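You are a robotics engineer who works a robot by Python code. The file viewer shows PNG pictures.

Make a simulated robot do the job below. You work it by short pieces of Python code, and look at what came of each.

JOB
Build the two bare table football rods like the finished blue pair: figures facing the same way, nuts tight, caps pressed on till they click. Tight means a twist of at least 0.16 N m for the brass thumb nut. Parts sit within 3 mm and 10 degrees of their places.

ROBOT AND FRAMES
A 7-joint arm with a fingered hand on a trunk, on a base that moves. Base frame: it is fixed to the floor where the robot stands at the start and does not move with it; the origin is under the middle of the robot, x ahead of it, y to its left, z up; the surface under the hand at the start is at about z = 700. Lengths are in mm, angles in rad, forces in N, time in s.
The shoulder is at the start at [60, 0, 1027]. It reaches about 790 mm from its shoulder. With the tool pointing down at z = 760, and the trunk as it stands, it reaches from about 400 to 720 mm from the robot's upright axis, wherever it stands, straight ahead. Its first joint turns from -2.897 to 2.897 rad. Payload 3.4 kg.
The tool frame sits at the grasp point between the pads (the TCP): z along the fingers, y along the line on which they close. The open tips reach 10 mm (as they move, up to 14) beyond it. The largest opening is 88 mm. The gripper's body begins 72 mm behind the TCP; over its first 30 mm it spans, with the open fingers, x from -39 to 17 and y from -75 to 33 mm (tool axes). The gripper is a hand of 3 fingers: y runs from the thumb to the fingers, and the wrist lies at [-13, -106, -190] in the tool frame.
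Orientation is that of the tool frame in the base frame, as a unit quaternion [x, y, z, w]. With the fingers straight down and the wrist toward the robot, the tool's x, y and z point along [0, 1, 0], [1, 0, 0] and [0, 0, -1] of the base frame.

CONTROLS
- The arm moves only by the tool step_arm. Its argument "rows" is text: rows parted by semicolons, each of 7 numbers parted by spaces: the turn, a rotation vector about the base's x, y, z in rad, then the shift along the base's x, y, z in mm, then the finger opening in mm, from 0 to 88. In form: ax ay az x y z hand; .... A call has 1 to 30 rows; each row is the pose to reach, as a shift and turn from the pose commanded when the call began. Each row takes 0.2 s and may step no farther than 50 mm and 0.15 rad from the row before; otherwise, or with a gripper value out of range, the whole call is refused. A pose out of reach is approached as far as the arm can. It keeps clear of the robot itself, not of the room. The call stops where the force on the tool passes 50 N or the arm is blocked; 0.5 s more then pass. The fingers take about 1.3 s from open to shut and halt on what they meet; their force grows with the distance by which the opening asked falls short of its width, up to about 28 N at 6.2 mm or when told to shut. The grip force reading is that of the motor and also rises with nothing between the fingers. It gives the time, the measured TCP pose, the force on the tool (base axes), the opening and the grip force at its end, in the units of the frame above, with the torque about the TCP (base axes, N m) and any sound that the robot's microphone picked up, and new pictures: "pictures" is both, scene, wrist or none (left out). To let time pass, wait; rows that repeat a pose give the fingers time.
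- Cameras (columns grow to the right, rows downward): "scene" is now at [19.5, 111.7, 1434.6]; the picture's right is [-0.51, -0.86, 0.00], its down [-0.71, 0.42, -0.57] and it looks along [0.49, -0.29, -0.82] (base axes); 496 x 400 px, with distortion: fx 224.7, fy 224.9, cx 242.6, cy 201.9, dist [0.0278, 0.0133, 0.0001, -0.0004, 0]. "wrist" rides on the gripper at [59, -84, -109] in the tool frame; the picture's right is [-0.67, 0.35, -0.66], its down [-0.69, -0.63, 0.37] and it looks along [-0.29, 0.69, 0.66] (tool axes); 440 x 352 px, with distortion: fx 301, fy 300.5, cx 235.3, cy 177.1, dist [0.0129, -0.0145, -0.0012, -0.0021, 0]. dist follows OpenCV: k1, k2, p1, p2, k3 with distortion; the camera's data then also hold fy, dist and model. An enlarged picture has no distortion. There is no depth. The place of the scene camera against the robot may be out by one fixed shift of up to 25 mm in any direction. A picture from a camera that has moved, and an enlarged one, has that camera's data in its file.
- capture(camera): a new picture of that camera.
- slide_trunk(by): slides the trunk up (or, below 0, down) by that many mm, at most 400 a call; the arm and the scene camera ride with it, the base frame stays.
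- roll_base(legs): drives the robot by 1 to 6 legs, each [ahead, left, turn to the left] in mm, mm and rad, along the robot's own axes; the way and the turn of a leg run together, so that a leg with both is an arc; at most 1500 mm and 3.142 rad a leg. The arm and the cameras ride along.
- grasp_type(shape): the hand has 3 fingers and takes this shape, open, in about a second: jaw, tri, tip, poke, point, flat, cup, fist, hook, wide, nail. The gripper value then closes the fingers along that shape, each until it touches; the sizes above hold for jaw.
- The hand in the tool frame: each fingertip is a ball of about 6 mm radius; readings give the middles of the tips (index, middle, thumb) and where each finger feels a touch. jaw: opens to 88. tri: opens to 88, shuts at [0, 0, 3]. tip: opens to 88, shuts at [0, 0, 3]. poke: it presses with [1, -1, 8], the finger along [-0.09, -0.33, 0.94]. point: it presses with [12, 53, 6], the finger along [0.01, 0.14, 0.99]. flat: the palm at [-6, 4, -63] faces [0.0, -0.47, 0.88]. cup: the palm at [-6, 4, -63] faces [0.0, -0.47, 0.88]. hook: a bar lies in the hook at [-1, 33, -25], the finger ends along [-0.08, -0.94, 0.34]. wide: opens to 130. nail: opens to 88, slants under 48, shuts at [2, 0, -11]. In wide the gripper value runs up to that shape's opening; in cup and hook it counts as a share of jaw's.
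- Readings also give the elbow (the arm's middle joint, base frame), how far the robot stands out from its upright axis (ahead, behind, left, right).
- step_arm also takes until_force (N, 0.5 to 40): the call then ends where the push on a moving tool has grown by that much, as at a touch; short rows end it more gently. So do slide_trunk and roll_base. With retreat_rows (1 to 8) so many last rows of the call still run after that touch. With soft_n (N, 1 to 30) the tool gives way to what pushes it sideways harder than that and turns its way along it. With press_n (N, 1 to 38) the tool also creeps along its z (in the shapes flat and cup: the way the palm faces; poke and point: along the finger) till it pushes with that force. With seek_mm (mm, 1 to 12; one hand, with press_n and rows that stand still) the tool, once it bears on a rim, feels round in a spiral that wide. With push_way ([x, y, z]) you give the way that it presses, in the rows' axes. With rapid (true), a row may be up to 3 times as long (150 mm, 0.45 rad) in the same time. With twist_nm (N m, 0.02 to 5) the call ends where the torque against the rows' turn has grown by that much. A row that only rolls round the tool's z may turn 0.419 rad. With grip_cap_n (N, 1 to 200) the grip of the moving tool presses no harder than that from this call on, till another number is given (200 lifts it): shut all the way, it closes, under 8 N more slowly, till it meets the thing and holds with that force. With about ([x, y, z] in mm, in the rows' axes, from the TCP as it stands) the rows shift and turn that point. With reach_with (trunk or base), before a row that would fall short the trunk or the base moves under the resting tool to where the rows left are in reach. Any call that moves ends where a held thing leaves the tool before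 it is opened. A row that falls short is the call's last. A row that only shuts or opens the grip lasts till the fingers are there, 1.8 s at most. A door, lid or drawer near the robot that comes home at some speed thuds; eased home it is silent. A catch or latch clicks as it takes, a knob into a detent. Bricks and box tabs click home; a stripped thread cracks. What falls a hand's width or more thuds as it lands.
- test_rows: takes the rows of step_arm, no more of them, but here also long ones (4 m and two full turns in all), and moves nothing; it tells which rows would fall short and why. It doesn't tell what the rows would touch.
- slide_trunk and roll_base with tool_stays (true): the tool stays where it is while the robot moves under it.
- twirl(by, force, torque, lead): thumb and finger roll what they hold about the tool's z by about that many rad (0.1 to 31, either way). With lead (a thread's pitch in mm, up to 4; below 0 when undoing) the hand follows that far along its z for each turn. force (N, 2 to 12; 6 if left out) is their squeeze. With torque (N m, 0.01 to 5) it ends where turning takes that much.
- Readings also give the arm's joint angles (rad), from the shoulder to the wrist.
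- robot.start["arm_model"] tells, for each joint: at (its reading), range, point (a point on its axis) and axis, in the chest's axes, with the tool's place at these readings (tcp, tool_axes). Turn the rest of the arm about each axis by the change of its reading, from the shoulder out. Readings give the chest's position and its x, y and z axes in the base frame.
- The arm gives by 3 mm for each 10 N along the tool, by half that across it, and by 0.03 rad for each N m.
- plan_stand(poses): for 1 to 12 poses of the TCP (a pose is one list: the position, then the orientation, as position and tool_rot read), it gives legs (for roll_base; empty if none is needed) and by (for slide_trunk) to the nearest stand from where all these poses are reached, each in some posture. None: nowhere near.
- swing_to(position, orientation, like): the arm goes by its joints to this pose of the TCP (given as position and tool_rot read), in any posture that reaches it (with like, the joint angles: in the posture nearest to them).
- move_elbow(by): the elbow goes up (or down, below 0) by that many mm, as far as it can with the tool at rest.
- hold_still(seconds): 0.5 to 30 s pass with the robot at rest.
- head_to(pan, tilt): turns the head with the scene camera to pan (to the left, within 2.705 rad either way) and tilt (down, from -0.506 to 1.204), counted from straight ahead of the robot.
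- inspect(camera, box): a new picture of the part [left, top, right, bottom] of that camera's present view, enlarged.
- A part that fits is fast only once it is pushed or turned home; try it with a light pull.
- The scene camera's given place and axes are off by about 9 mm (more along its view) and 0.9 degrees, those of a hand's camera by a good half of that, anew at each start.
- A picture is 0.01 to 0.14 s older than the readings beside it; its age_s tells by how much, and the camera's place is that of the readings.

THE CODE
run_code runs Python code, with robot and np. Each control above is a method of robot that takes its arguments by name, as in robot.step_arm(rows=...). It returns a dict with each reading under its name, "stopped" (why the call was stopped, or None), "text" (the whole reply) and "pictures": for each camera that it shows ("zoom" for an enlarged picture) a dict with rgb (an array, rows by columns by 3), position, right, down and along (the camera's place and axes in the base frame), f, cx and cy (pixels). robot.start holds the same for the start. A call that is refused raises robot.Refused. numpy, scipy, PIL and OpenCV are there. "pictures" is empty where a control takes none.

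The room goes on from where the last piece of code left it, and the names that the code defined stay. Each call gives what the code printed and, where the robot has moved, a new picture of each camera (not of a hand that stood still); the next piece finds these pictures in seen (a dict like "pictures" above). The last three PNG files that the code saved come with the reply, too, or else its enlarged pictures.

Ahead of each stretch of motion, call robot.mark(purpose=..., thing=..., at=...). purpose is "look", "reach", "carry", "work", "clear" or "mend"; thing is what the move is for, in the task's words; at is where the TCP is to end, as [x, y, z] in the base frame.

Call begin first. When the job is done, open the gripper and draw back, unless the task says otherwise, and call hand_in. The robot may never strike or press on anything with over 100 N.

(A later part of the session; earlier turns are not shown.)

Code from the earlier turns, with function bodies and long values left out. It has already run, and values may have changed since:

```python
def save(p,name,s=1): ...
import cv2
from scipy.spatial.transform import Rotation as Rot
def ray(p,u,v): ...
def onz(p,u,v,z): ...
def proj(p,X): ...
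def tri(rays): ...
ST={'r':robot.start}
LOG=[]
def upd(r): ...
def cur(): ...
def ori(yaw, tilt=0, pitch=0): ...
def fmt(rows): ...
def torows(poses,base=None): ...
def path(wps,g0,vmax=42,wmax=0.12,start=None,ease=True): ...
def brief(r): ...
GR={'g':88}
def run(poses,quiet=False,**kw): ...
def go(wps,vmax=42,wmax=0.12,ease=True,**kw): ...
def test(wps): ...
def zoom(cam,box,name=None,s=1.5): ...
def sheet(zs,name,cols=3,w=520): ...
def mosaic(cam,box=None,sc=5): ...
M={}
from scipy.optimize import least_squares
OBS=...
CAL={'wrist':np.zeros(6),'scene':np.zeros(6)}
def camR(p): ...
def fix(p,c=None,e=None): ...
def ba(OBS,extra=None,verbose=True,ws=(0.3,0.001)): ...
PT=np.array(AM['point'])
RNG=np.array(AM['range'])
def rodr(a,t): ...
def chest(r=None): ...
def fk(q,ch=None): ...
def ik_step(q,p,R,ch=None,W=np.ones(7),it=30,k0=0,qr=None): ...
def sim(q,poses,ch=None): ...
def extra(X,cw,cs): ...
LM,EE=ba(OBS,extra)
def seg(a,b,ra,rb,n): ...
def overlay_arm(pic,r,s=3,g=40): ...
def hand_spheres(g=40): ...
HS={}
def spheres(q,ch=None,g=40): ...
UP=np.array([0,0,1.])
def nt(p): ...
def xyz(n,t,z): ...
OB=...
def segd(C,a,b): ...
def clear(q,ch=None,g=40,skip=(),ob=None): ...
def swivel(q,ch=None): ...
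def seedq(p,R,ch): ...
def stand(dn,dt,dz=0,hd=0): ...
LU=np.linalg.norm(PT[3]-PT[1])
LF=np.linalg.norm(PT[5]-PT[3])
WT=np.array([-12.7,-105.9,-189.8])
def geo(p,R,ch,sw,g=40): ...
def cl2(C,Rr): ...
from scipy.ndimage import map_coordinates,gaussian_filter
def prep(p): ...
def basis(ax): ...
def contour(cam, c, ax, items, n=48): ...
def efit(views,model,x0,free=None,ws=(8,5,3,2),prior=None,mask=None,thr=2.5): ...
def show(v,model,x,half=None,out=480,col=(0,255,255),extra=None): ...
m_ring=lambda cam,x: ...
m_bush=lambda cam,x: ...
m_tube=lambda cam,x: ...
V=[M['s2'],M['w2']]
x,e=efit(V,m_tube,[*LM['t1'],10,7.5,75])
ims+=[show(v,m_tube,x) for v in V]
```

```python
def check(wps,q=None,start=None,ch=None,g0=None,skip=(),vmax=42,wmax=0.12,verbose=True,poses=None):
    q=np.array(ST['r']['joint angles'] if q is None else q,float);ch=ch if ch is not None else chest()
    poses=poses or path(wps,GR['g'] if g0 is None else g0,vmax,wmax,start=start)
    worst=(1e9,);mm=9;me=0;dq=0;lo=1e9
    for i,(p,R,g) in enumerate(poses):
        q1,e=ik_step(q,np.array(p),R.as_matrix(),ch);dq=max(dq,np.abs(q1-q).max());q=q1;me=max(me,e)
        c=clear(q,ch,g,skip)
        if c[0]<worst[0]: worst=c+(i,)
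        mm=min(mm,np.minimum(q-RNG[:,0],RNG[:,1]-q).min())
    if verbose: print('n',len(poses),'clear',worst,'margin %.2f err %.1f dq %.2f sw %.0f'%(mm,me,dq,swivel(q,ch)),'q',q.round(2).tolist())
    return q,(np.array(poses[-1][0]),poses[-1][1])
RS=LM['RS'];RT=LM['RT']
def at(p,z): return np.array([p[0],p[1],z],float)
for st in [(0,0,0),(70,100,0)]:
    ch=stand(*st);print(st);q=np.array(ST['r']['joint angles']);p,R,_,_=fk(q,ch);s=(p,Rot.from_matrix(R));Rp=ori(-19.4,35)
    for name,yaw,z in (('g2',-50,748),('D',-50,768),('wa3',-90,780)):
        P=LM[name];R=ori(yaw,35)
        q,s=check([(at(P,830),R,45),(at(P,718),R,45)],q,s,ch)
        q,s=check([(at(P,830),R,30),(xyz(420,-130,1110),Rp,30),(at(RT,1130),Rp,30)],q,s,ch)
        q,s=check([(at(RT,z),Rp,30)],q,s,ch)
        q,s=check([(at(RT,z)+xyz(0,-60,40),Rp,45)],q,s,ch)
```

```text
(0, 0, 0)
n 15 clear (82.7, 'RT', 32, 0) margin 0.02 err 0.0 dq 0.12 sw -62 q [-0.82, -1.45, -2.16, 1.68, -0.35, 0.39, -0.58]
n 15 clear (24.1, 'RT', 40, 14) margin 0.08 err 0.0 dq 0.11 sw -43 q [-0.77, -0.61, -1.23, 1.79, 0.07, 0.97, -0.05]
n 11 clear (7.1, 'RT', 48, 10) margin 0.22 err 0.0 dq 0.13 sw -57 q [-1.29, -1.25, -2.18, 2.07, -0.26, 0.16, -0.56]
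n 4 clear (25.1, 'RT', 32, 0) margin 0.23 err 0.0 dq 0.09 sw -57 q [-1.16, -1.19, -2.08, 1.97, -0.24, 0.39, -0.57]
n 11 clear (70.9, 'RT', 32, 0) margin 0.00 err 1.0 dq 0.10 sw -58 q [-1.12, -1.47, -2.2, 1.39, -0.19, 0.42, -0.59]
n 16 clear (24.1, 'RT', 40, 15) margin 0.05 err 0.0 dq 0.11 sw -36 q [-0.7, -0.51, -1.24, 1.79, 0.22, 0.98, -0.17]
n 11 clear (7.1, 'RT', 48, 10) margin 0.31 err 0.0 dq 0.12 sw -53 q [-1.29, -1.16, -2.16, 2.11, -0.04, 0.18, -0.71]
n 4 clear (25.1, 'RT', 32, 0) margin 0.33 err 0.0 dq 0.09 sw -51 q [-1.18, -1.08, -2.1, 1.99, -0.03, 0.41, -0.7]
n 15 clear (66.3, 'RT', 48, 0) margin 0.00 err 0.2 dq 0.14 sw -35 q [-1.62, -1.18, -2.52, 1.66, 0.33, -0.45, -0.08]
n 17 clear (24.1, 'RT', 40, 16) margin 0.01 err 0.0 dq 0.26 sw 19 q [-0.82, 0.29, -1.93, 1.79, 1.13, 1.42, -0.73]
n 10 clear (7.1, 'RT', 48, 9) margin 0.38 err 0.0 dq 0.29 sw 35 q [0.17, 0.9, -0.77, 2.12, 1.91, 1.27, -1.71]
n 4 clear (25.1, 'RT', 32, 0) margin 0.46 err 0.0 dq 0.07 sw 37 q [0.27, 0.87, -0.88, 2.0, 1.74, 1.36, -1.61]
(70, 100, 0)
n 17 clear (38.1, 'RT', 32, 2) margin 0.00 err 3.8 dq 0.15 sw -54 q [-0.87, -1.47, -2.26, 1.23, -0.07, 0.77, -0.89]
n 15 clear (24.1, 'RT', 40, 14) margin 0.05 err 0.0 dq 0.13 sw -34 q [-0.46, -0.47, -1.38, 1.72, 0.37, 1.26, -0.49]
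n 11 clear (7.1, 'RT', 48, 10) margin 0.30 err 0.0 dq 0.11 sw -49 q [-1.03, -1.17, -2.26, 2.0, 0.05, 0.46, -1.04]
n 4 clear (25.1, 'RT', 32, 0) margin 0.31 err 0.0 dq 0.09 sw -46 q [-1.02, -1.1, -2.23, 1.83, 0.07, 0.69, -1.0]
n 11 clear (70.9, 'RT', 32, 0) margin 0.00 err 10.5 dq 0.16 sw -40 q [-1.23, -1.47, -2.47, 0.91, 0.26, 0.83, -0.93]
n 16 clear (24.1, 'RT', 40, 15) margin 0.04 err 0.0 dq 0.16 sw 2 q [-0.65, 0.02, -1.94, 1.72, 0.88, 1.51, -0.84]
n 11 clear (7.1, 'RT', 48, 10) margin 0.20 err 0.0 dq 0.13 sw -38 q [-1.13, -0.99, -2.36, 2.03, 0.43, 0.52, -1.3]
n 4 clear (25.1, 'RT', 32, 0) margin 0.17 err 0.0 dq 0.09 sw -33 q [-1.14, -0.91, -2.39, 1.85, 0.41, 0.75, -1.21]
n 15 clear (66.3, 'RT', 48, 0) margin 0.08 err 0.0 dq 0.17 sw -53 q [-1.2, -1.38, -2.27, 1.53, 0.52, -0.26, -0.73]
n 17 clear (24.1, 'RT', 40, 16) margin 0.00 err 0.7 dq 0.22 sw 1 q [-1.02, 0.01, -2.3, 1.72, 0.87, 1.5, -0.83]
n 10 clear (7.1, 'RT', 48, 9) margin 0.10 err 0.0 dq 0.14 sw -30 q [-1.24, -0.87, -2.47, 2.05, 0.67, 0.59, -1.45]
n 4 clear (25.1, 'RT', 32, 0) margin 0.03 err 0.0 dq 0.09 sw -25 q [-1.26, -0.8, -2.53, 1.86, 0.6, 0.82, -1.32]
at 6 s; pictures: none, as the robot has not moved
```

```python
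def cyc(name,yaw,rod,z,pyaw,q,s,ch,tilt=35,zg=716,out=0,hi=None,verbose=True,via=None,via2=None):
    P=LM[name];R=ori(yaw,tilt);Rp=ori(pyaw,tilt);rod_=LM[rod];top=rod_[2]+25+out
    if verbose: print(' ',name,'->',rod)
    pre=[(v,Rv,45) for v,Rv in (via or [])]
    q,s=check(pre+[(at(P,hi or zg+90),R,45),(at(P,zg),R,45)],q,s,ch,verbose=verbose)
    q,s=check([(at(P,hi or zg+110),R,30)]+[(v,Rv,30) for v,Rv in (via2 or [])]+[(at(rod_,top)-Rp.apply([1,0,0])*[50,50,0],Rp,30),(at(rod_,top),Rp,30)],q,s,ch,verbose=verbose)
    q,s=check([(at(rod_,z),Rp,30),(at(rod_,z)-Rp.apply([1,0,0])*[60,60,0]+[0,0,40],Rp,45)],q,s,ch,skip=(rod,),verbose=verbose)
    return q,s
for st in [(60,110,90),(110,120,90)]:
    ch=stand(*st);print(st);R=ori(-50,35);q,e=seedq(at(LM['g2'],850),R.as_matrix(),ch);s=(at(LM['g2'],850),R)
    q,s=cyc('g2',-50,'RT',748,-19,q,s,ch)
    q,s=cyc('D',-50,'RT',768,-19,q,s,ch)
    q,s=cyc('wa3',-85,'RT',780,-19,q,s,ch)
    q,s=cyc('r2',-95,'RT',800,-19,q,s,ch,hi=1020,via=[(xyz(440,-130,1100),ori(-40,35)),(xyz(600,-100,1130),ori(-80,35))],via2=[(xyz(600,-100,1130),ori(-70,35))])
    q,s=cyc('g1',-145,'RS',748,-110,q,s,ch,hi=1000,via=[(xyz(370,-80,950),ori(-40,35)),(xyz(370,60,1050),ori(-90,35))])
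    q,s=cyc('C',-135,'RS',768,-110,q,s,ch,hi=1000,via=[(xyz(400,160,1030),ori(-120,35))])
```

```text
(60, 110, 90)
  g2 -> RT
n 5 clear (216.8, 'RT', 6, 4) margin 0.45 err 0.0 dq 0.14 sw -2 q [1.74, 1.61, 0.03, 0.79, 1.05, 1.01, -1.37]
n 15 clear (19.1, 'RT', 40, 14) margin 0.54 err 0.0 dq 0.16 sw -1 q [1.43, 0.11, 0.17, 1.89, 0.89, 1.29, -1.05]
n 13 clear (132.8, 'RS', 32, 9) margin 0.53 err 0.0 dq 0.14 sw -7 q [1.45, 1.09, 0.12, 1.65, 1.05, 0.89, -1.73]
  D -> RT
n 11 clear (61.3, 'RT', 32, 0) margin 0.26 err 17.1 dq 0.30 sw 4 q [1.56, 1.8, -0.07, 0.39, 1.1, 1.05, -1.11]
n 16 clear (19.1, 'RT', 40, 15) margin 0.29 err 7.1 dq 0.20 sw 0 q [1.26, 0.11, -0.01, 1.89, 0.9, 1.3, -1.06]
n 12 clear (133.0, 'RS', 32, 8) margin 0.53 err 0.0 dq 0.14 sw 0 q [1.34, 1.02, -0.0, 1.69, 1.16, 0.97, -1.75]
  wa3 -> RT
n 14 clear (58.2, 'RT', 48, 0) margin 0.60 err 0.0 dq 0.24 sw -5 q [1.36, 1.46, 0.08, 1.13, 2.13, 0.4, -1.73]
n 16 clear (19.1, 'RT', 40, 15) margin 0.65 err 0.0 dq 0.34 sw -1 q [1.37, 0.11, 0.11, 1.89, 0.89, 1.29, -1.05]
n 12 clear (132.9, 'RS', 32, 8) margin 0.53 err 0.0 dq 0.14 sw -4 q [1.41, 0.98, 0.09, 1.72, 1.07, 0.93, -1.7]
  r2 -> RT
n 26 clear (-41.7, 'RS', 8, 25) margin 0.35 err 0.0 dq 0.46 sw 48 q [0.27, 1.71, -0.73, 0.88, 0.17, -0.0, 1.74]
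n 22 clear (-21.4, 'RS', 8, 0) margin 0.44 err 0.0 dq 0.38 sw -6 q [1.93, 0.15, 0.71, 1.89, 0.82, 1.24, -1.0]
n 11 clear (133.1, 'RS', 32, 7) margin 0.53 err 0.0 dq 0.14 sw -24 q [1.75, 1.0, 0.49, 1.75, 0.66, 0.75, -1.46]
  g1 -> RS
n 27 clear (16.5, 'RT', 32, 6) margin 0.00 err 262.6 dq 0.62 sw 44 q [2.7, -1.47, 2.48, 1.41, -0.08, 0.73, 3.0]
n 15 clear (15.7, 'RS', 48, 10) margin 0.00 err 88.9 dq 0.53 sw 24 q [1.05, -0.46, 1.06, 2.57, -0.72, 0.65, 2.69]
n 10 clear (88.0, 'RT', 28, 3) margin 0.00 err 28.9 dq 0.41 sw 62 q [1.84, -1.34, 2.45, 2.49, 0.04, -0.04, 3.0]
  C -> RS
n 21 clear (7.6, 'RS', 40, 7) margin 0.00 err 66.2 dq 0.30 sw 38 q [2.86, -1.47, 2.54, 1.24, -0.35, 0.68, 3.0]
n 16 clear (20.1, 'RS', 48, 11) margin 0.00 err 60.0 dq 0.37 sw -8 q [2.47, 0.26, 2.57, 2.57, -1.24, 1.07, 3.0]
n 10 clear (84.5, 'RT', 28, 0) margin 0.00 err 145.5 dq 0.73 sw 60 q [1.82, -1.27, 2.4, 2.54, -0.02, -0.02, 3.0]
(110, 120, 90)
  g2 -> RT
n 5 clear (191.6, 'RT', 4, 4) margin 0.43 err 0.0 dq 0.14 sw -2 q [1.84, 1.63, 0.02, 0.76, 0.99, 1.09, -1.4]
n 15 clear (19.1, 'RT', 40, 14) margin 0.53 err 0.0 dq 0.16 sw -0 q [1.57, 0.05, 0.17, 1.97, 0.86, 1.38, -1.14]
n 13 clear (132.8, 'RS', 32, 9) margin 0.44 err 0.0 dq 0.14 sw -7 q [1.57, 1.06, 0.12, 1.73, 0.99, 0.91, -1.8]
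  D -> RT
n 11 clear (61.3, 'RT', 32, 0) margin 0.08 err 12.2 dq 0.40 sw -175 q [1.67, 1.96, -0.08, 0.11, 1.03, 1.18, -1.04]
n 16 clear (-50.5, 'RT', 9, 14) margin 0.00 err 943.3 dq 0.41 sw 177 q [0.86, 2.06, 0.04, 0.03, 1.0, 2.01, 1.92]
n 12 clear (59.0, 'RS', 6, 5) margin 0.00 err 980.9 dq 0.52 sw 173 q [1.12, 2.06, 0.12, 0.03, 0.86, 2.01, 0.24]
  wa3 -> RT
n 14 clear (16.9, 'RT', 9, 0) margin 0.00 err 608.2 dq 0.19 sw -171 q [1.61, 2.06, -0.15, 0.03, 0.57, 1.88, 0.84]
n 16 clear (-48.5, 'RT', 9, 11) margin 0.00 err 1029.5 dq 0.59 sw 161 q [0.84, 2.06, 0.33, 0.03, 0.84, 2.01, 3.0]
n 12 clear (232.6, 'RS', 0, 0) margin 0.00 err 1407.7 dq 2.61 sw 70 q [-2.86, 1.97, 1.92, 0.03, 2.4, 1.72, 3.0]
  r2 -> RT
n 26 clear (232.7, 'RS', 0, 0) margin 0.00 err 1668.3 dq 1.61 sw 55 q [-2.86, 1.2, 2.19, 0.03, 2.49, 1.35, 3.0]
n 22 clear (232.7, 'RS', 0, 0) margin 0.00 err 1578.5 dq 1.54 sw 60 q [-2.86, 1.27, 2.09, 0.03, 2.27, 1.32, 3.0]
n 11 clear (232.7, 'RS', 0, 0) margin 0.00 err 1424.2 dq 1.39 sw 138 q [-2.86, 2.0, 0.73, 0.03, 0.87, 1.83, 3.0]
  g1 -> RS
n 27 clear (232.7, 'RS', 0, 0) margin 0.00 err 1405.7 dq 1.45 sw 77 q [-2.86, 1.8, 1.79, 0.03, 1.88, 1.07, 3.0]
n 15 clear (232.7, 'RS', 0, 0) margin 0.00 err 1288.1 dq 0.64 sw 88 q [-2.86, 2.06, 1.59, 0.03, 1.7, 1.3, 3.0]
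n 10 clear (262.9, 'RT', 0, 0) margin 0.00 err 1248.7 dq 0.57 sw 104 q [-2.86, 2.06, 1.32, 0.03, 1.44, 1.46, 3.0]
  C -> RS
n 21 clear (232.7, 'RS', 0, 0) margin 0.00 err 1351.5 dq 0.63 sw 102 q [-2.86, 2.06, 1.35, 0.03, 1.48, 1.39, 3.0]
n 16 clear (232.7, 'RS', 0, 0) margin 0.00 err 1354.6 dq 0.61 sw 101 q [-2.86, 2.06, 1.37, 0.03, 1.52, 1.52, 3.0]
n 10 clear (262.9, 'RT', 0, 0) margin 0.00 err 1278.9 dq 0.73 sw 116 q [-2.86, 2.06, 1.1, 0.03, 1.26, 1.37, 3.0]
at 6 s; pictures: none, as the robot has not moved
```

```python
ch=stand(0,0,85);R=ori(-45,35);tgt=at(LM['g2'],1160)
qg,e=seedq(tgt,R.as_matrix(),ch);print(qg.round(2).tolist(),e)
q0=np.array(ST['r']['joint angles'])
for t in np.linspace(0,1,9):
    q=q0+(qg-q0)*t;print(fk(q,ch)[0],clear(q,ch,70))
q,s=qg,(tgt,R)
q,s=cyc('g2',-45,'RT',748,-10,q,s,ch)
q,s=cyc('D',-45,'RT',768,-10,q,s,ch)
q,s=cyc('wa3',-85,'RT',780,-19,q,s,ch)
```

```text
[1.53, 0.29, 0.01, 1.53, 0.89, 1.28, -0.79] 0.007509407382113722
[ 311.3 -203.6 1257.5] (159.6, 'RT', 40)
[ 304.9 -210.2 1270.3] (175.2, 'RT', 32)
[ 305.3 -220.7 1272.1] (179.1, 'RT', 32)
[ 308.4 -238.2 1263.9] (176.1, 'RT', 32)
[ 309.8 -263.4 1247.8] (173.4, 'RT', 32)
[ 305.6 -295.3 1226.3] (178.8, 'RT', 32)
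[ 293.1 -331.6 1202.6] (198.0, 'RT', 32)
[ 270.7 -370.  1179.5] (230.6, 'RT', 48)
[ 237.6 -408.3 1160. ] (268.4, 'RT', 48)
  g2 -> RT
n 13 clear (260.4, 'RT', 48, 2) margin 0.70 err 0.0 dq 0.13 sw -8 q [1.62, 1.35, 0.12, 1.38, 1.26, 0.78, -1.71]
n 15 clear (19.1, 'RT', 40, 14) margin 0.65 err 0.0 dq 0.14 sw -2 q [1.19, 0.09, 0.28, 1.91, 0.92, 1.15, -0.92]
n 13 clear (128.9, 'RS', 32, 9) margin 0.50 err 0.0 dq 0.14 sw -12 q [1.21, 1.06, 0.22, 1.72, 1.14, 0.75, -1.73]
  D -> RT
n 11 clear (59.7, 'RT', 32, 0) margin 0.57 err 0.0 dq 0.13 sw -4 q [1.43, 1.49, 0.06, 1.03, 1.25, 0.81, -1.44]
n 16 clear (19.1, 'RT', 40, 15) margin 0.64 err 0.0 dq 0.14 sw -1 q [1.07, 0.08, 0.16, 1.91, 0.93, 1.16, -0.93]
n 12 clear (128.9, 'RS', 32, 8) margin 0.50 err 0.0 dq 0.14 sw -7 q [1.13, 0.98, 0.13, 1.76, 1.21, 0.81, -1.72]
  wa3 -> RT
n 15 clear (59.3, 'RT', 48, 0) margin 0.07 err 0.0 dq 0.27 sw 2 q [1.01, 1.34, -0.04, 1.41, 2.79, 0.49, -2.06]
n 16 clear (19.1, 'RT', 40, 15) margin 0.08 err 0.0 dq 0.75 sw 0 q [1.42, -0.01, 0.5, 2.02, 0.98, 1.04, -0.86]
n 12 clear (132.9, 'RS', 32, 8) margin 0.39 err 0.0 dq 0.15 sw -19 q [1.4, 0.94, 0.39, 1.92, 1.2, 0.58, -1.75]
at 6 s; pictures: none, as the robot has not moved
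```

```python
robot.mark(purpose='reach',thing='green bush',at=[238,-408,721])
r=upd(robot.slide_trunk(by=85));brief(r)
r=upd(robot.swing_to(position=[float(v) for v in tgt],orientation=[float(v) for v in ori(-45,35).as_quat()],like=[float(v) for v in qg]));brief(r);print(r['joint angles'])
r=upd(robot.grasp_type(shape='tip'));GR['g']=88;print(r['text'])
R=ori(-45,35)
r=go([(at(LM['g2'],790),R,48)],pictures='both');print(r['text'])
```

```text
t 7.4 pos [310.6, -201.8, 1256.9] F [0.6, -0.4, -0.1] T [-0.01, -0.04, 0.01] w 72.1 ff 0.2 stop None
t 11.4 pos [238.3, -408.5, 1160.0] F [-0.5, 0.0, 0.5] T [0.0, 0.0, 0.0] w 72.1 ff 0.1 stop None
[1.477, 0.298, -0.056, 1.518, 0.902, 1.285, -0.789]
t: 12.3
position: [238.3, -408.4, 1160.0]
tool_rot: [0.881, 0.367, 0.276, -0.117]
force: [-0.1, -0.1, 0.4]
wrist_torque: [0.01, 0.0, -0.01]
width: 81.4
finger_force: 0.1
shape: tip
fingertips: [[-0.1, 47.5, 1.8], [-6.8, -3.6, -35.2], [0.5, -49.5, 1.0]]
joint angles: [1.477, 0.298, -0.056, 1.518, 0.902, 1.285, -0.789]
elbow: [69.2, -108.6, 1351.5]
trunk travel left (down, up): [-585.0, 5.0]
robot x, y, heading: [0.3, -2.5, -0.004]
stands out: [283.0, 245.0, 237.0, 474.0]
chest position: [-1.3, -0.2, 1110.6]
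chest axes: [[1.0, 0.0, 0.0008], [0.0, 1.0, 0.0002], [-0.0008, -0.0002, 1.0]]
head pan, tilt: [-0.536, 0.97]
t 15.3 pos [240.9, -410.4, 787.6] F [-0.3, 0.2, 0.6] T [0.02, -0.03, 0.02] w 45.5 ff 0.1 stop None
    ["joints allow a turn about the tool's z of: [2.618, -1.047]"]
t: 15.3
position: [240.9, -410.4, 787.6]
tool_rot: [0.881, 0.364, 0.28, -0.116]
force: [-0.3, 0.2, 0.6]
wrist_torque: [0.02, -0.03, 0.02]
width: 45.5
finger_force: 0.1
shape: tip
fingertips: [[0.2, 28.9, 3.2], [-6.6, -3.1, -39.7], [-0.1, -28.8, 2.9]]
joint angles: [1.595, 1.11, 0.094, 1.562, 1.258, 0.812, -1.63]
elbow: [58.4, -249.4, 1197.0]
joints allow a turn about the tool's z of: [2.618, -1.047]
trunk travel left (down, up): [-585.0, 5.0]
robot x, y, heading: [0.3, -2.5, -0.004]
stands out: [273.0, 245.0, 237.0, 476.0]
chest position: [-1.3, -0.7, 1110.2]
chest axes: [[1.0, 0.0, 0.0008], [0.0, 1.0, 0.0004], [-0.0008, -0.0004, 1.0]]
head pan, tilt: [-0.536, 0.97]
at 15 s; pictures: scene, wrist
```

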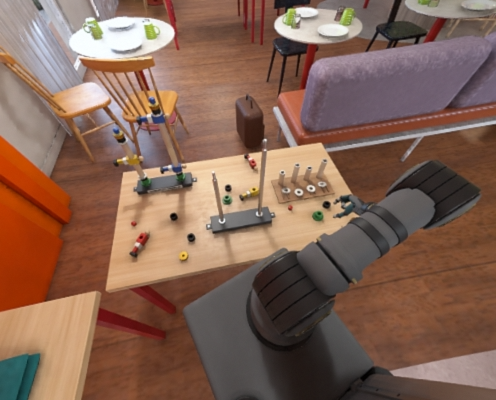

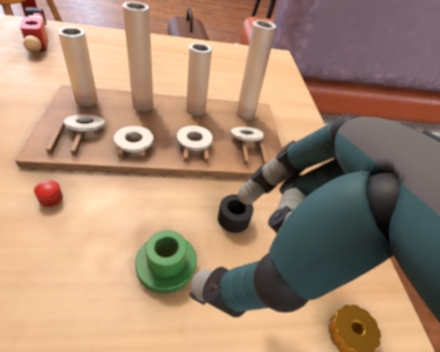

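```python
def toolfromcam(p):
    return np.array(p['position'])-camR(p)@MOUNT[0], Rot.from_matrix(camR(p)@MOUNT[1])
# nominal mount from the logged readings
ts=[];Rs_=[]
for r in [robot.start]+LOG:
    p=r['pictures']['wrist'];A=camR(p);Rt=Rot.from_quat(r['tool_rot']).as_matrix();ts.append(A.T@(np.array(p['position'])-r['position']));Rs_.append(Rot.from_matrix(A.T@Rt))
print(np.array(ts));MOUNT=(np.mean(ts,0),Rot.concatenate(Rs_).mean().as_matrix())
M['w3']=mosaic('wrist',None,4);M['s3']=mosaic('scene',[100,85,370,270],6)
print(toolfromcam(M['w3'])[0],cur()[0],np.degrees((toolfromcam(M['w3'])[1]*ori(-45,35).inv()).as_rotvec()))
save(M['s3'],'a.png');save(M['w3'],'b.png')
```

```text
[[   0.9  -25.7 -147.3]
 [   3.4  -26.5 -147.2]
 [   2.   -26.2 -147.7]
 [   2.9  -27.  -147. ]]
[ 241.2 -411.1  787.9] [ 240.9 -410.4  787.6] [ 0.2 -0.  -0.1]
at 16 s; pictures: a.png, b.png
```

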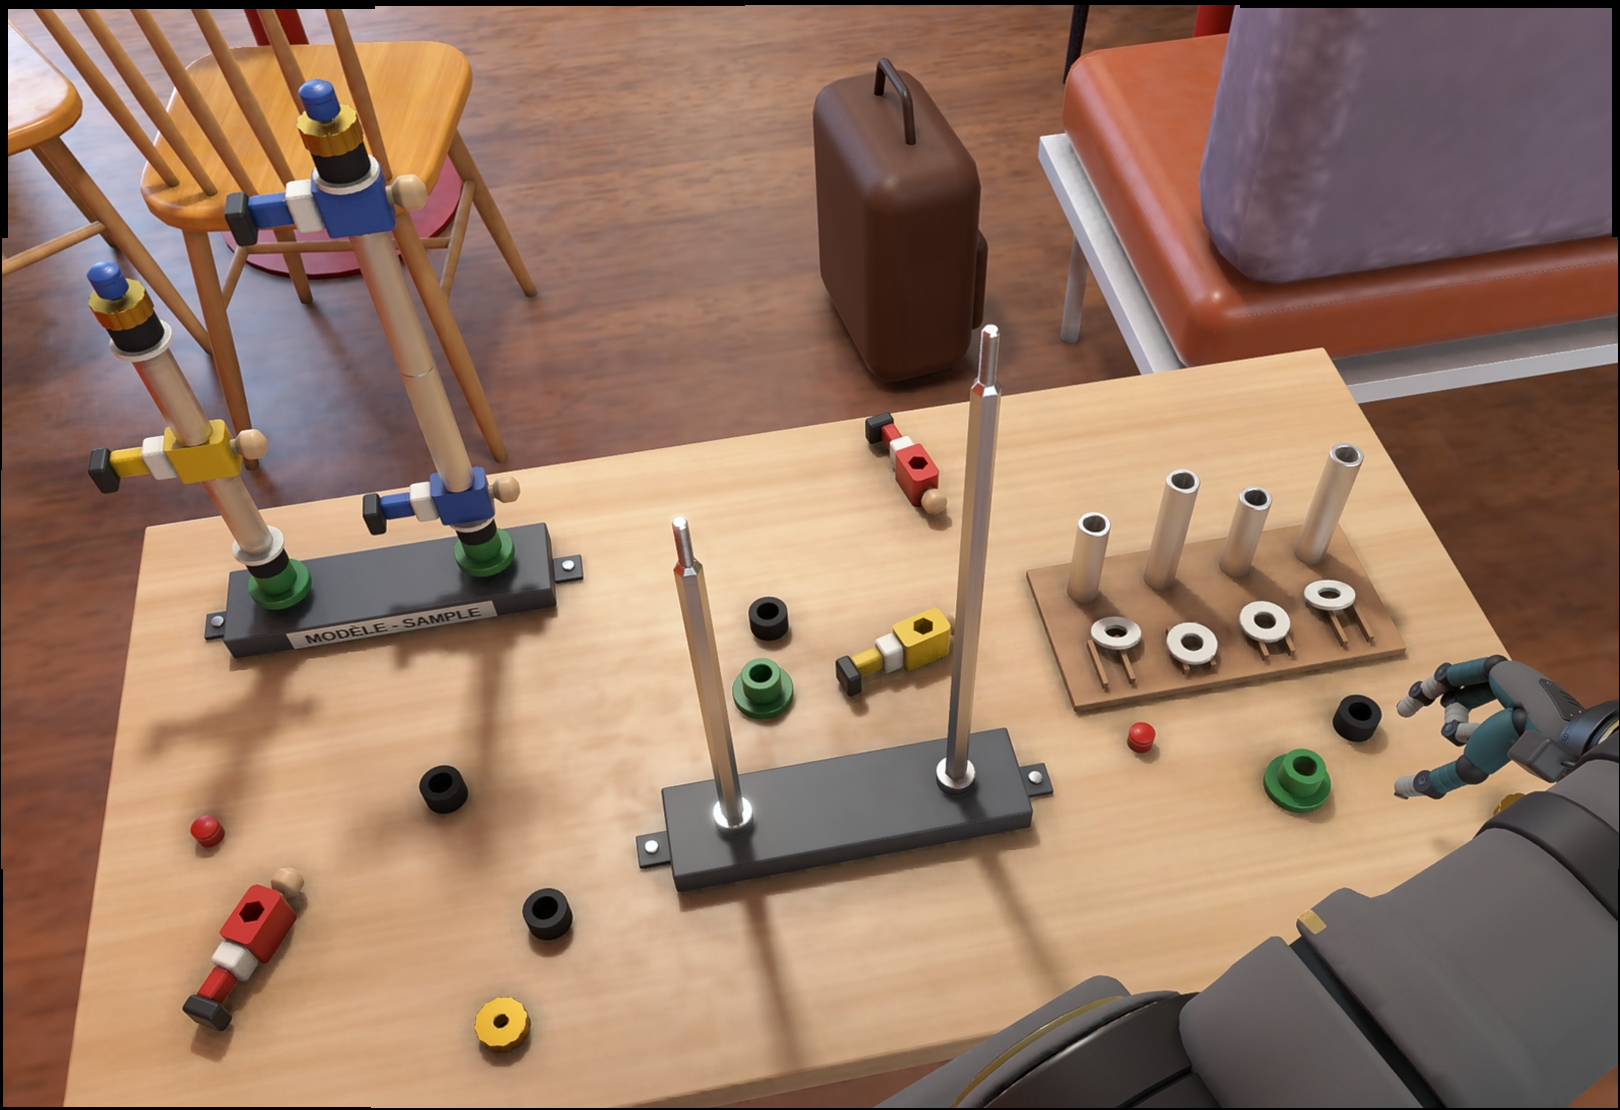

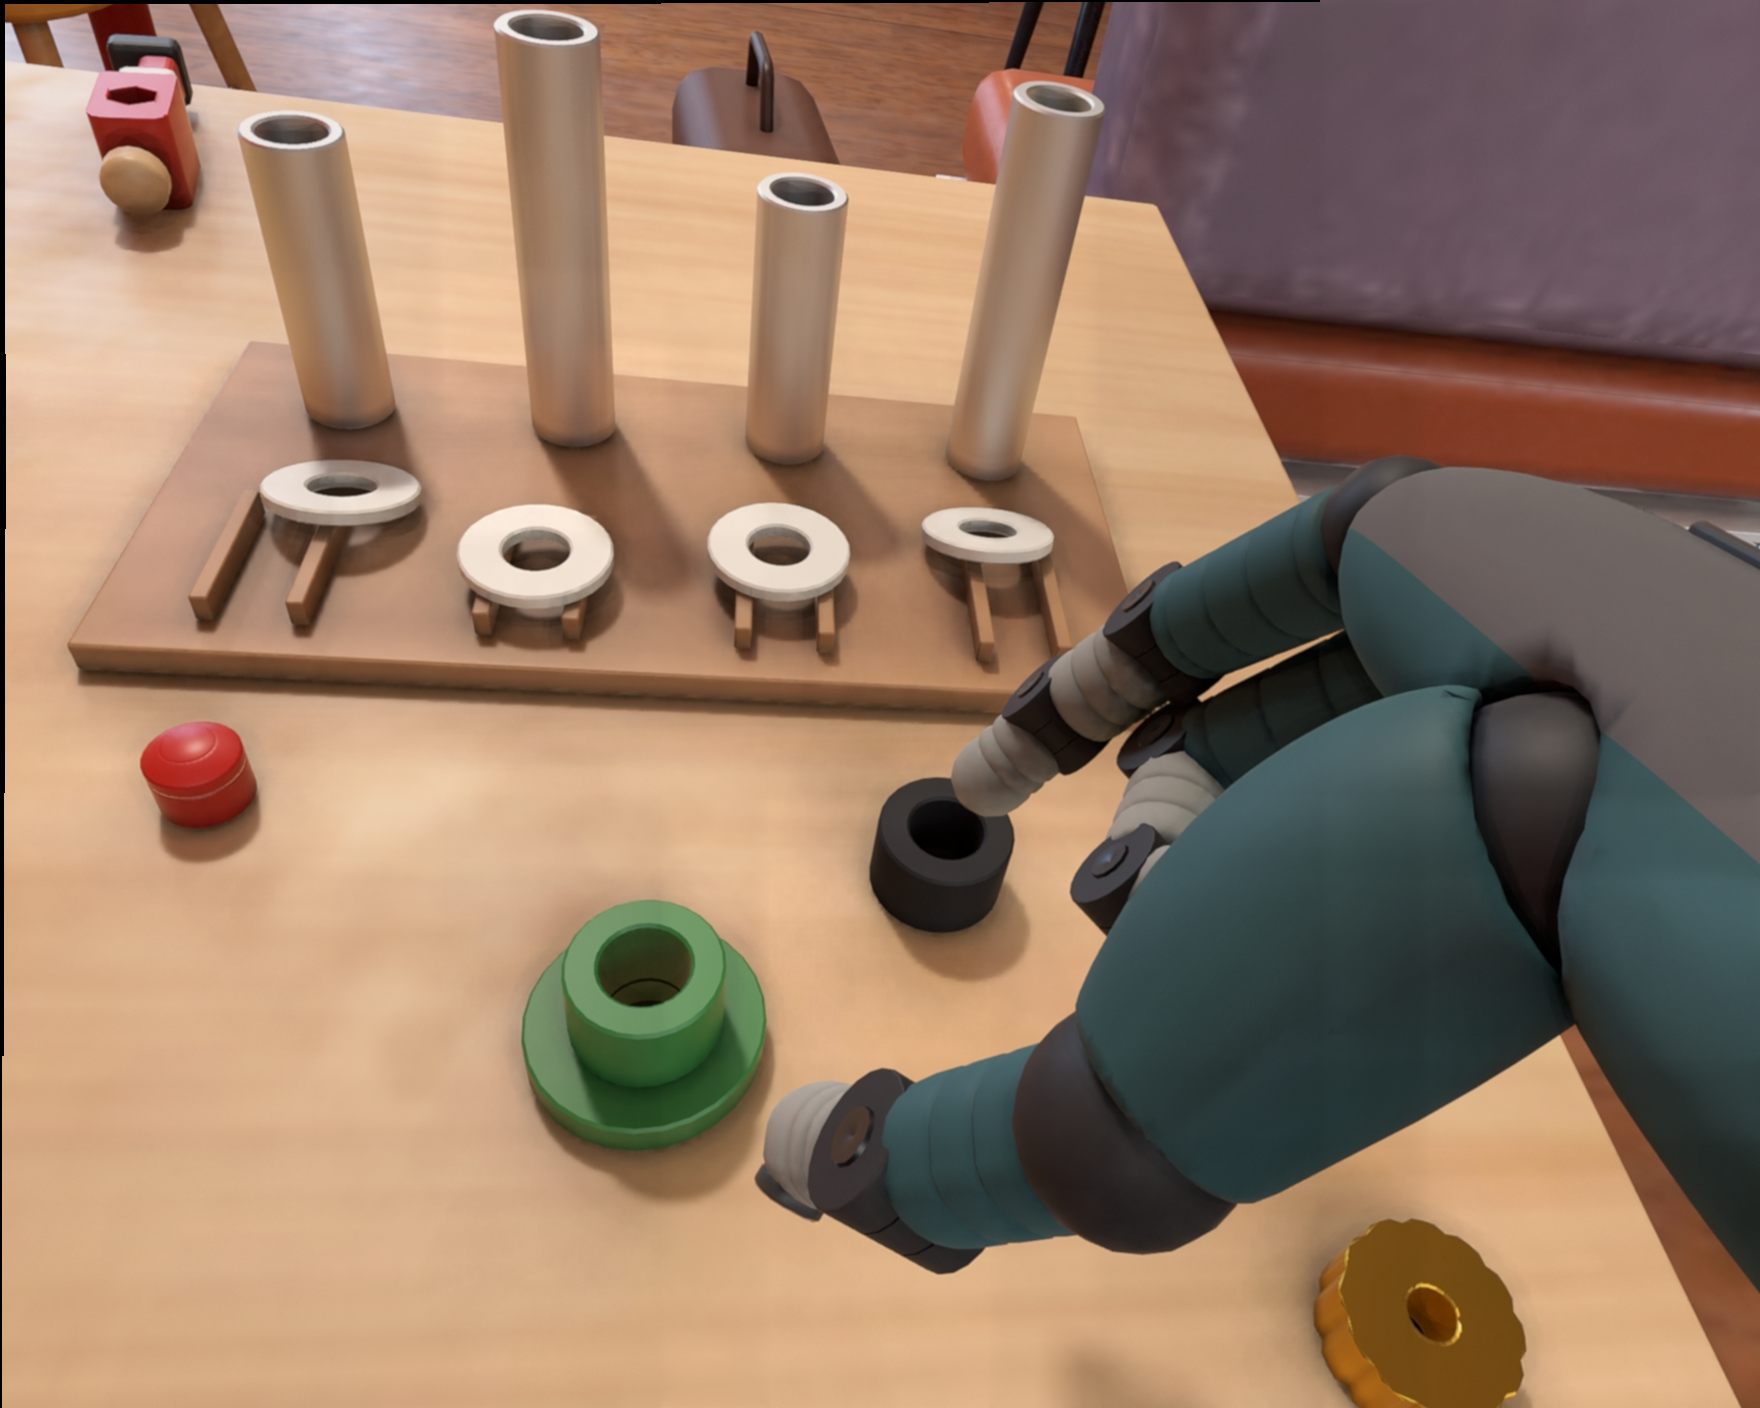

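```python
OBS['s3']=dict(mL=(217,621),mR=(568,565),bL=(651,847),bR=(1035,777),A=(442,782),B=(546,907),C=(768,610),D=(1358,711),g1=(760,673),g2=(1303,765),r2=(918,463),ye=(923,626),r1=(251,911),hy=(251,444),hl=(505,489),hh=(408,192),hr2=(934,501),hr1=(287,883),RS=(680,523),RT=(990,330),t1=(1094,523),t2=(1182,480),t3=(1255,497),t4=(1346,454),wa1=(1116,632),wa2=(1192,642),wa3=(1265,620),wa4=(1330,593),n1=(501,1021))
OBS['w3']=dict(r2=(132,95),hr2=(135,180),t1=(292,130),t2=(546,29),t3=(802,191),t4=(1058,98),wa1=(341,484),wa2=(535,549),wa3=(779,545),wa4=(988,528),D=(945,829),g2=(644,965),n2=(1434,1314))
OBS['s2'].update(D=(1263,754),g2=(1285,834),t2=(1106,547),t3=(1170,565),t4=(1252,525),n1=(488,1027),n2=(1415,844),wa1=(1045,687),wa2=(1113,696))
OBS['w2']['t3']=(1222,1231)
def extra(X,cw,cs):
    def same(ns,s): z=np.array([X[n][2] for n in ns]);return (z-z.mean())/s
    return np.r_[same(['A','B','C','D'],0.2),same(['bL','bR','mL','mR'],0.2),same(['r1','r2','ye'],0.2),same(['hr1','hr2'],0.2),same(['g1','g2'],.2),same(['t1','t3'],.2),same(['t2','t4'],.2),same(['wa2','wa3'],.2),same(['n1','n2'],.2)]
X,EE=ba(OBS,extra,verbose=False,ws=(0.7,0.0015));LM.update(X)
RAD=dict(A=(14,7.9),B=(14,7.9),C=(14,7.9),D=(14,7.9),g1=(13.5,7.9),g2=(13.5,7.9),t1=(11,8),t2=(11,8),t3=(11,8),t4=(11,8),wa2=(17,7.9),wa3=(17,7.9))
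m_top=lambda cam,x:contour(cam,x[:3],UP,[('c',x[3],0,'all'),('c',x[4],0,'all')])
def refine(v):
    for n in OBS[v]:
        if n in RAD and M[v]['f']>1000:
            cam=fix(M[v]);x,e=efit([M[v]],m_top,[*onz(cam,*OBS[v][n],LM[n][2]),*RAD[n]],free=[0,1,3,4],ws=(3,2,2));uv=proj(cam,x[:3]);d=uv-OBS[v][n]
            if np.hypot(*d)<4: OBS[v][n]=tuple(uv)
            if v=='w3' or np.hypot(*d)>2: print(v,n,d,x[3:],e)
for v in OBS: refine(v)
X,EE=ba(OBS,extra,ws=(0.7,0.0015));LM.update(X)
for v in EE: print(v,EE[v][:3],np.degrees(EE[v][3:]).round(2).tolist())
def ball(cam,c,r,n=40):
    d=c-cam['position'];L=np.linalg.norm(d);e1,e2,_=basis(d);a=np.linspace(0,2*np.pi,n,endpoint=False)[:,None];return c+r*(np.cos(a)*e1+np.sin(a)*e2)/np.sqrt(1-(r/L)**2)
ims=[]
for v,k in (('w3',0),('w3',2),('s3',0),('s3',2),('w1',0),('w1',1),('s2',0),('s2',2)):
    p,R=M[v]['tool'];ims.append(show(M[v],ball(fix(M[v]),p+R.apply(M[v]['tips'][k]),6),None))
sheet(ims,'a.png',4,400)
```

```text
s2 D [1.9 0.7] [14.4  7.6] (0.1, 94, 100)
s2 g2 [1.3 2. ] [13.9  7.7] (0.12, 96, 100)
w1 B [ 3.  -1.2] [14.2  8.1] (0.2, 89, 100)
w2 wa3 [-1.1 -2.8] [18.   7.4] (0.21, 81, 100)
w3 t1 [-1.3 -1.1] [11.   8.3] (0.14, 96, 100)
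w3 t2 [ 0.4 -2.5] [11.1  8.3] (0.16, 96, 100)
w3 t3 [ 0.2 -0.3] [11.   8.2] (0.2, 96, 100)
w3 t4 [ 0.5 -0.1] [11.2  8.2] (0.22, 96, 100)
w3 wa2 [0.8 0.3] [17.8  7.8] (0.12, 96, 100)
w3 wa3 [-0.2  0.4] [17.9  7.8] (0.12, 96, 100)
w3 D [1.2 0.1] [14.4  7.9] (0.15, 89, 100)
w3 g2 [ 0.2 -1.5] [13.5  8.4] (0.2, 96, 100)
cost 595.1925198201745 wrist [-0.6 -0.2 -3.1] [-0.01, 0.25, -0.19] sd [2.2 2.  3.7] scene [ 4.8 14.7 18.8] [0.58, -0.86, 0.58] sd [2.2 2.7 4.1]
s2 {'g2': [-68.6, -34.3]}
s1 {}
w1 {}
w2 {'t3': [-130.6, -59.9]}
w0z {}
w0 {}
s3 {}
w3 {}
A [581.1 116.3 718.1] [3.1 2.2 3. ]
B [456.7  92.5 718.1] [2.9 2.  3. ]
C [ 595.8 -145.3  718.1] [3.  2.6 3. ]
D [ 300.6 -454.   718. ] [2.8 2.5 3. ]
RS [ 448.9  -41.1 1008.9] [2.7 2.3 3.1]
RT [ 399.4 -182.6 1099.2] [2.7 2.4 3.3]
bL [467.7  13.4 706.7] [2.9 2.1 3. ]
bR [ 379.8 -235.9  706.6] [2.7 2.3 3. ]
g1 [ 542.4 -111.2  727. ] [2.9 2.4 3. ]
g2 [ 283.3 -386.3  727. ] [2.7 2.3 3. ]
hh [ 736.   -14.2 1036.6] [3.6 2.9 3.2]
hl [734.6 -13.5 796.5] [3.4 2.7 3.1]
hr1 [562.5 229.4 715.5] [3.2 2.1 3. ]
hr2 [ 626.4 -311.   715.6] [3.1 2.9 3. ]
hy [784.5 127.4 871.4] [3.6 2.7 3. ]
mL [813.5 209.9 706.7] [4.  2.5 3. ]
mR [725.1 -39.5 706.7] [3.5 2.7 3. ]
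n1 [401.8 145.6 714.8] [3.6 1.9 5.2]
n2 [ 184.6 -491.6  714.8] [2.6 3.7 5.1]
r1 [543.6 252.9 730.7] [3.2 2.  3. ]
r2 [ 656.2 -314.5  730.6] [3.1 2.9 3. ]
t1 [ 495.6 -359.6  783.2] [2.8 2.7 3. ]
t2 [ 476.  -416.6  812.9] [2.9 2.8 3.1]
t3 [ 454.3 -472.9  783.3] [3.  2.8 3. ]
t4 [ 435.3 -529.7  812.9] [3.  2.9 3.1]
wa1 [ 446.2 -353.4  717.3] [2.8 2.5 3. ]
wa2 [ 409.4 -393.   718.3] [2.8 2.6 3. ]
wa3 [ 397.5 -450.8  718.2] [2.8 2.7 3. ]
wa4 [ 393.  -509.2  716.8] [2.9 2.9 3.1]
ye [ 515.4 -230.6  730.7] [2.9 2.5 3. ]
s2 [0.  0.  0.2] [-0.0, -0.01, 0.01]
s1 [-0.1 -0.  -0.1] [-0.0, -0.0, -0.02]
w1 [ 0.1 -0.5 -0. ] [0.04, 0.03, 0.04]
w2 [-0.  0.  0.] [-0.01, -0.03, -0.04]
w0z [-0.1  0.2  0.2] [-0.03, 0.0, 0.01]
w0 [-0.   0.2 -0.3] [-0.03, -0.01, -0.01]
s3 [ 0.  0. -0.] [0.01, 0.0, 0.02]
w3 [-0.  0.  0.] [0.02, 0.01, 0.0]
at 16 s; pictures: a.png
```

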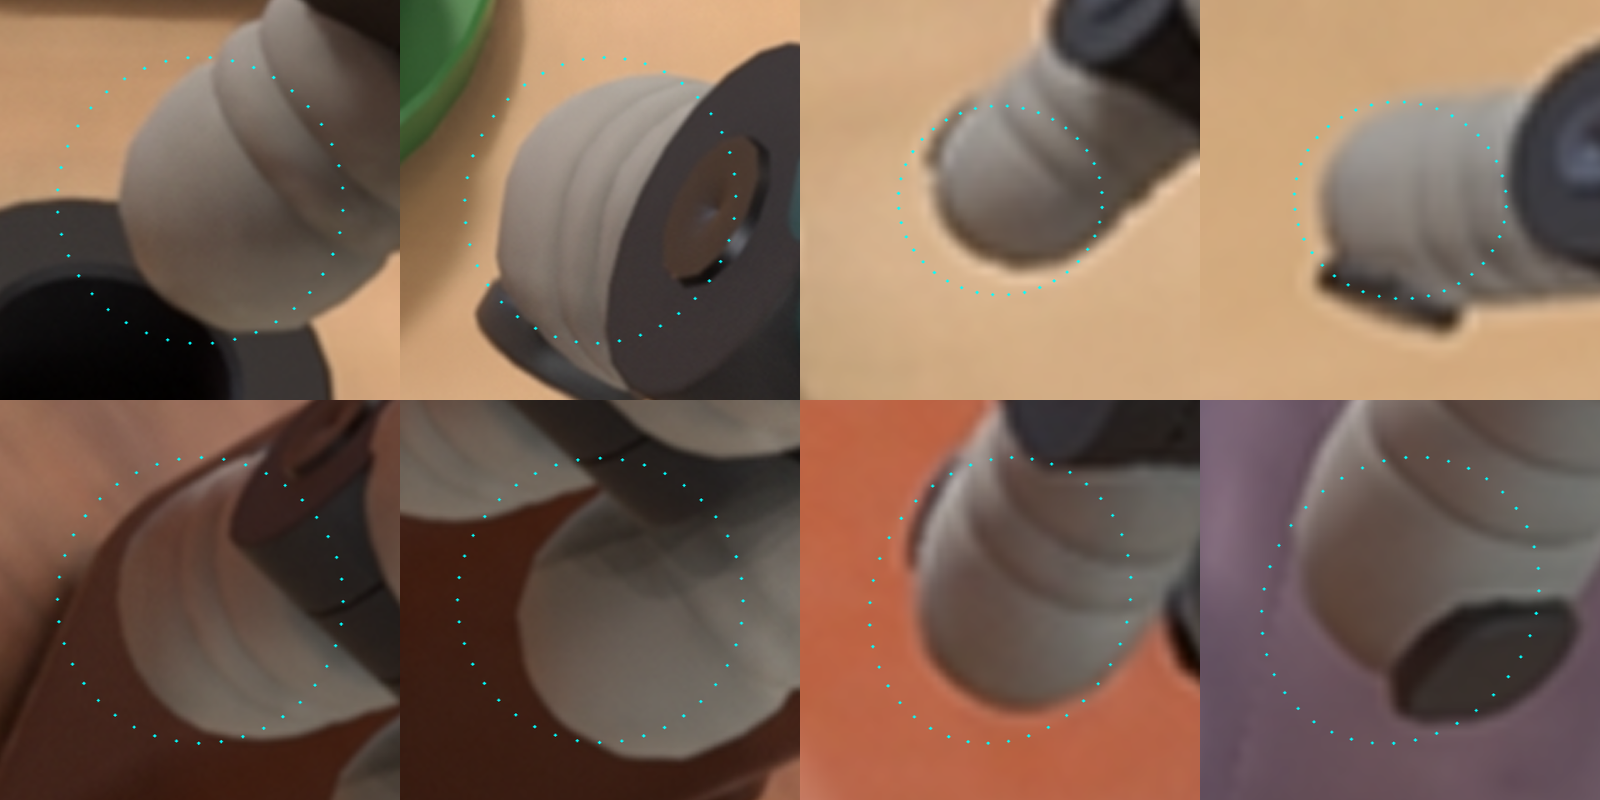

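```python
OBS['w2'].pop('t3');OBS['s2'].pop('g2')
TIPO=[]
for (v,k),(dx,dy) in zip((('w3',0),('w3',2),('s3',0),('s3',2),('w1',0),('w1',1),('s2',0),('s2',2)),((50,3),(40,15),(26,-21),(17,-2),(48,10),(53,25),(25,2),(25,-30))):
    p,R=M[v]['tool'];cam=fix(M[v]);uv=proj(cam,ball(cam,p+R.apply(M[v]['tips'][k]),6));c=(uv.max(0)+uv.min(0))/2;half=max((uv.max(0)-uv.min(0)).max()*0.7,20)
    TIPO.append((v,k,c+np.array([dx,dy])*half/200))
def extra2(X,cw,cs):
    o=[extra(X,cw,cs)]
    for v,k,uv in TIPO:
        p,R=M[v]['tool']
        if v[0]=='w': p=toolfromcam(M[v])[0]
        cam=fix(M[v],cw if v[0]=='w' else cs);P=p+R.apply(np.array(M[v]['tips'][k])+[0,0,-0.4]);o.append((proj(cam,P)-uv)*np.linalg.norm(P-cam['position'])/cam['f']/0.8)
    return np.concatenate(o)
X,EE=ba(OBS,extra2,ws=(0.7,0.0015));LM.update(X)
print(extra2(X,CAL['wrist'],CAL['scene'])[-16:]*0.8)
for v in EE: print(v,EE[v][:3],np.degrees(EE[v][3:]).round(2).tolist())
r=ST['r'];print(fk(r['joint angles'])[0],r['position'])
print('caps',onz(fix(M['s2']),1069,774,714),onz(fix(M['s3']),1141,733,714),onz(fix(M['s2']),226,857,714),onz(fix(M['s3']),206,826,714))
for r in LOG: print(r['text'][-200:] if 'sound' in r['text'] else 'no sound')
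```

```text
cost 21.434916792371908 wrist [-1.8 -1.2 -3. ] [-0.05, 0.33, -0.19] sd [0.6 0.5 1.5] scene [ 3.5 15.  18.9] [0.59, -0.84, 0.6] sd [1.2 1.5 1.3]
s2 {}
s1 {}
w1 {}
w2 {}
w0z {}
w0 {}
s3 {}
w3 {}
A [581.9 117.  717.6] [1.7 1.  1.5]
B [457.5  93.2 717.6] [1.5 0.9 1.5]
C [ 596.6 -144.8  717.6] [1.5 1.2 1.5]
D [ 301.7 -453.5  717.6] [1.  1.2 1.5]
RS [ 449.4  -40.2 1008.7] [1.3 0.9 1.2]
RT [ 399.9 -181.6 1099.1] [1.3 1.  1.4]
bL [468.6  14.1 706. ] [1.5 0.9 1.6]
bR [ 380.4 -235.5  705.9] [1.1 1.1 1.6]
g1 [ 543.6 -110.8  725.8] [1.4 1.1 1.6]
g2 [ 285.1 -385.8  725.8] [1.  1.  1.6]
hh [ 737.2  -13.6 1036. ] [2.6 1.4 1.9]
hl [735.8 -13.  795.7] [2.  1.3 1.8]
hr1 [563.4 230.1 714.9] [1.9 1.  1.6]
hr2 [ 627.3 -310.7  715. ] [1.5 1.5 1.6]
hy [785.8 128.1 870.7] [2.1 1.3 1.5]
mL [814.7 210.5 705.9] [2.5 1.3 1.6]
mR [726.2 -39.  705.9] [2.  1.3 1.6]
n1 [403.5 146.4 712.5] [2.6 1.  4.3]
n2 [ 185.6 -492.5  712.5] [1.  3.  4.3]
r1 [544.5 253.7 730. ] [1.8 1.  1.6]
r2 [ 657.2 -314.3  730. ] [1.5 1.5 1.6]
t1 [ 496.3 -359.1  782.8] [1.1 1.2 1.4]
t2 [ 476.4 -415.9  812.8] [1.2 1.3 1.4]
t3 [ 456.  -472.3  782.8] [1.2 1.4 1.4]
t4 [ 435.9 -528.9  812.8] [1.2 1.4 1.4]
wa1 [ 446.9 -352.9  717.1] [1.3 1.2 1.5]
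wa2 [ 409.7 -392.4  718.5] [1.1 1.2 1.5]
wa3 [ 397.7 -450.   718.5] [1.1 1.3 1.5]
wa4 [ 393.  -508.2  717.4] [1.2 1.5 1.6]
ye [ 516.3 -230.2  730. ] [1.3 1.2 1.6]
[-0.3  0.1  0.1 -0.5 -0.4  0.9  0.3 -0.3  0.2  0.3  0.  -0.4  0.  -0.9  0.2  0.8]
s2 [ 0.  -0.   0.1] [0.01, 0.0, 0.0]
s1 [-0.1 -0.1 -0.1] [0.01, 0.0, -0.02]
w1 [ 0.1 -0.5 -0.1] [0.06, 0.01, 0.04]
w2 [ 0.   0.2 -0.4] [-0.01, -0.03, -0.02]
w0z [-0.1  0.2  0.2] [-0.03, -0.0, 0.01]
w0 [ 0.1  0.1 -0.2] [-0.02, 0.01, -0.01]
s3 [ 0.  -0.   0.1] [0.02, 0.0, 0.0]
w3 [-0.2  0.3  0.2] [-0.02, 0.02, -0.02]
[ 240.5 -411.   787. ] [240.9, -410.4, 787.6]
caps [ 367.8 -315.8  714. ] [ 367.6 -314.8  714. ] [633.  264.2 714. ] [634.  264.6 714. ]
no sound
no sound
no sound
at 16 s; pictures: none, as the robot has not moved
```

```python
def cur():
    r=ST['r'];p=np.array(r['position'],float);R=Rot.from_quat(r['tool_rot'])
    w=r.get('pictures',{}).get('wrist')
    if w is None: w=robot.capture(camera='wrist')['pictures']['wrist'];r.setdefault('pictures',{})['wrist']=w
    p2,R2=toolfromcam(w);return (p+p2)/2,Rot.concatenate([R,R2]).mean()
PIN=np.array([0,0,3.])
def tcp(pt,R): return np.array(pt,float)-R.apply(PIN)
R=ori(-45,35);G=tcp(at(LM['g2'],718.5),R)
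robot.mark(purpose='reach',thing='green bush',at=[float(v) for v in G])
r=go([(G+[-6,-4,28],R,46),(G,R,46)],vmax=25,pictures='wrist')
print(G,cur()[0]-G,toolfromcam(r['pictures']['wrist'])[0]-G,fk(r['joint angles'])[0]-G,np.degrees((cur()[1]*R.inv()).as_rotvec()))
def look(box=(150,130,330,310),sc=4): return mosaic('wrist',box,sc)
M['w4']=look();m_bush2=lambda cam,x:contour(cam,x[:3],UP,[('c',13.5,0,'all'),('c',8.2,0,'all'),('c',22,-18,'front'),('c',22,-25,'front')])
x,e=efit([M['w4']],m_bush2,LM['g2'],free=[0,1]);print(x,e,'in tool',cur()[1].inv().apply(at(x,718.5)-cur()[0]))
save(show(M['w4'],m_bush2,x,out=700),'a.png')
```

```text
t 17.2 pos [279.2, -386.1, 723.3] F [0.5, 0.3, 0.2] T [-0.01, -0.01, 0.01] w 46.5 ff 0.1 stop None
    ["joints allow a turn about the tool's z of: [0.698, -1.047]"]
[ 283.9 -387.   721. ] [-4.9  1.   2.2] [-5.1  1.2  2.1] [-5.4  0.9  1.1] [-0.5 -0.2 -0.1]
[ 284.2 -385.4  725.8] (0.68, 116, 146) in tool [0.6 3.2 6.2]
at 17 s; pictures: scene, wrist, a.png
```

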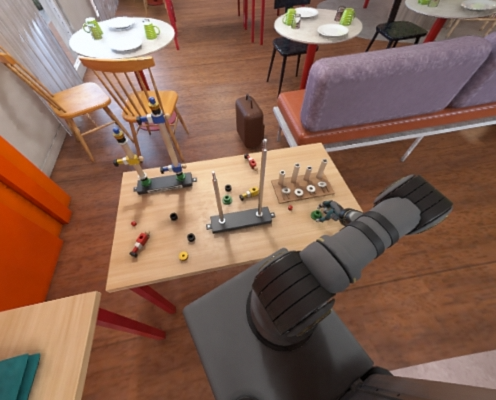

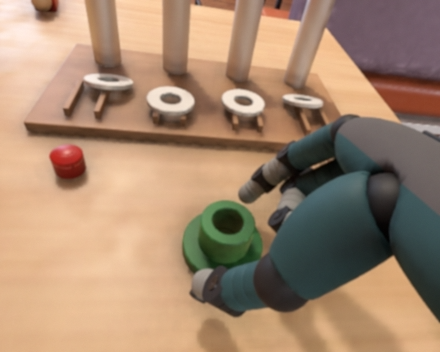

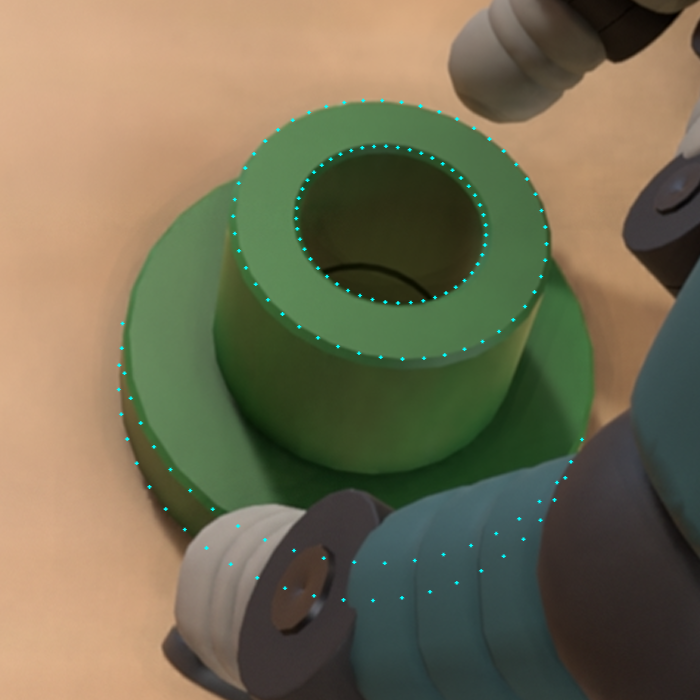

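```python
CMD={'p':np.array([279.75,-384.45,723.25]),'R':cur()[1]}
def cmd(): return CMD['p'].copy(),CMD['R']
def run(poses,quiet=False,**kw):
    kw.setdefault('pictures','wrist')
    for i in range(0,len(poses),30):
        ch=poses[i:i+30]
        r=upd(robot.step_arm(rows=fmt(torows(ch,cmd())),**kw));GR['g']=ch[-1][2];LOG.append(r)
        if r['stopped'] or kw.get('press_n') or kw.get('soft_n'):
            CMD['p'],CMD['R']=cur()
            if r['stopped']: break
        else: CMD['p'],CMD['R']=np.array(ch[-1][0],float),ch[-1][1]
    if not quiet: brief(r);print('    err',cur()[0]-CMD['p'],np.degrees((cur()[1]*CMD['R'].inv()).as_rotvec()),'q',r['joint angles'])
    return r
def go(wps,vmax=42,wmax=0.12,ease=True,**kw): return run(path(wps,GR['g'],vmax,wmax,start=cmd(),ease=ease),**kw)
def grip(g,cap=None,**kw):
    p,R=cmd()
    if cap: kw['grip_cap_n']=cap
    r=run([(p,R,g)],**kw);print('    tips',r['fingertips']);return r
LM['g2']=np.array([284.4,-385.5,725.8]);G=tcp(at(LM['g2'],718.5),R)
r=run([((cmd()[0]+G)/2,R,42),(G,R,38)])
print(cur()[1].inv().apply(at(LM['g2'],718.5)-cur()[0]))
```

```text
t 18.1 pos [282.9, -387.9, 720.9] F [-1.0, -0.6, 0.1] T [0.01, -0.02, 0.01] w 36.3 ff 0.0 stop None
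    ["joints allow a turn about the tool's z of: [0.698, -1.047]"]
    err [-0.1 -1.1 -0.1] [ 0.3 -0.1  0. ] q [1.553, 1.316, 0.169, 1.477, 1.368, 0.695, -1.77]
[ 0.7 -0.7  3.4]
at 18 s; pictures: scene, wrist
```

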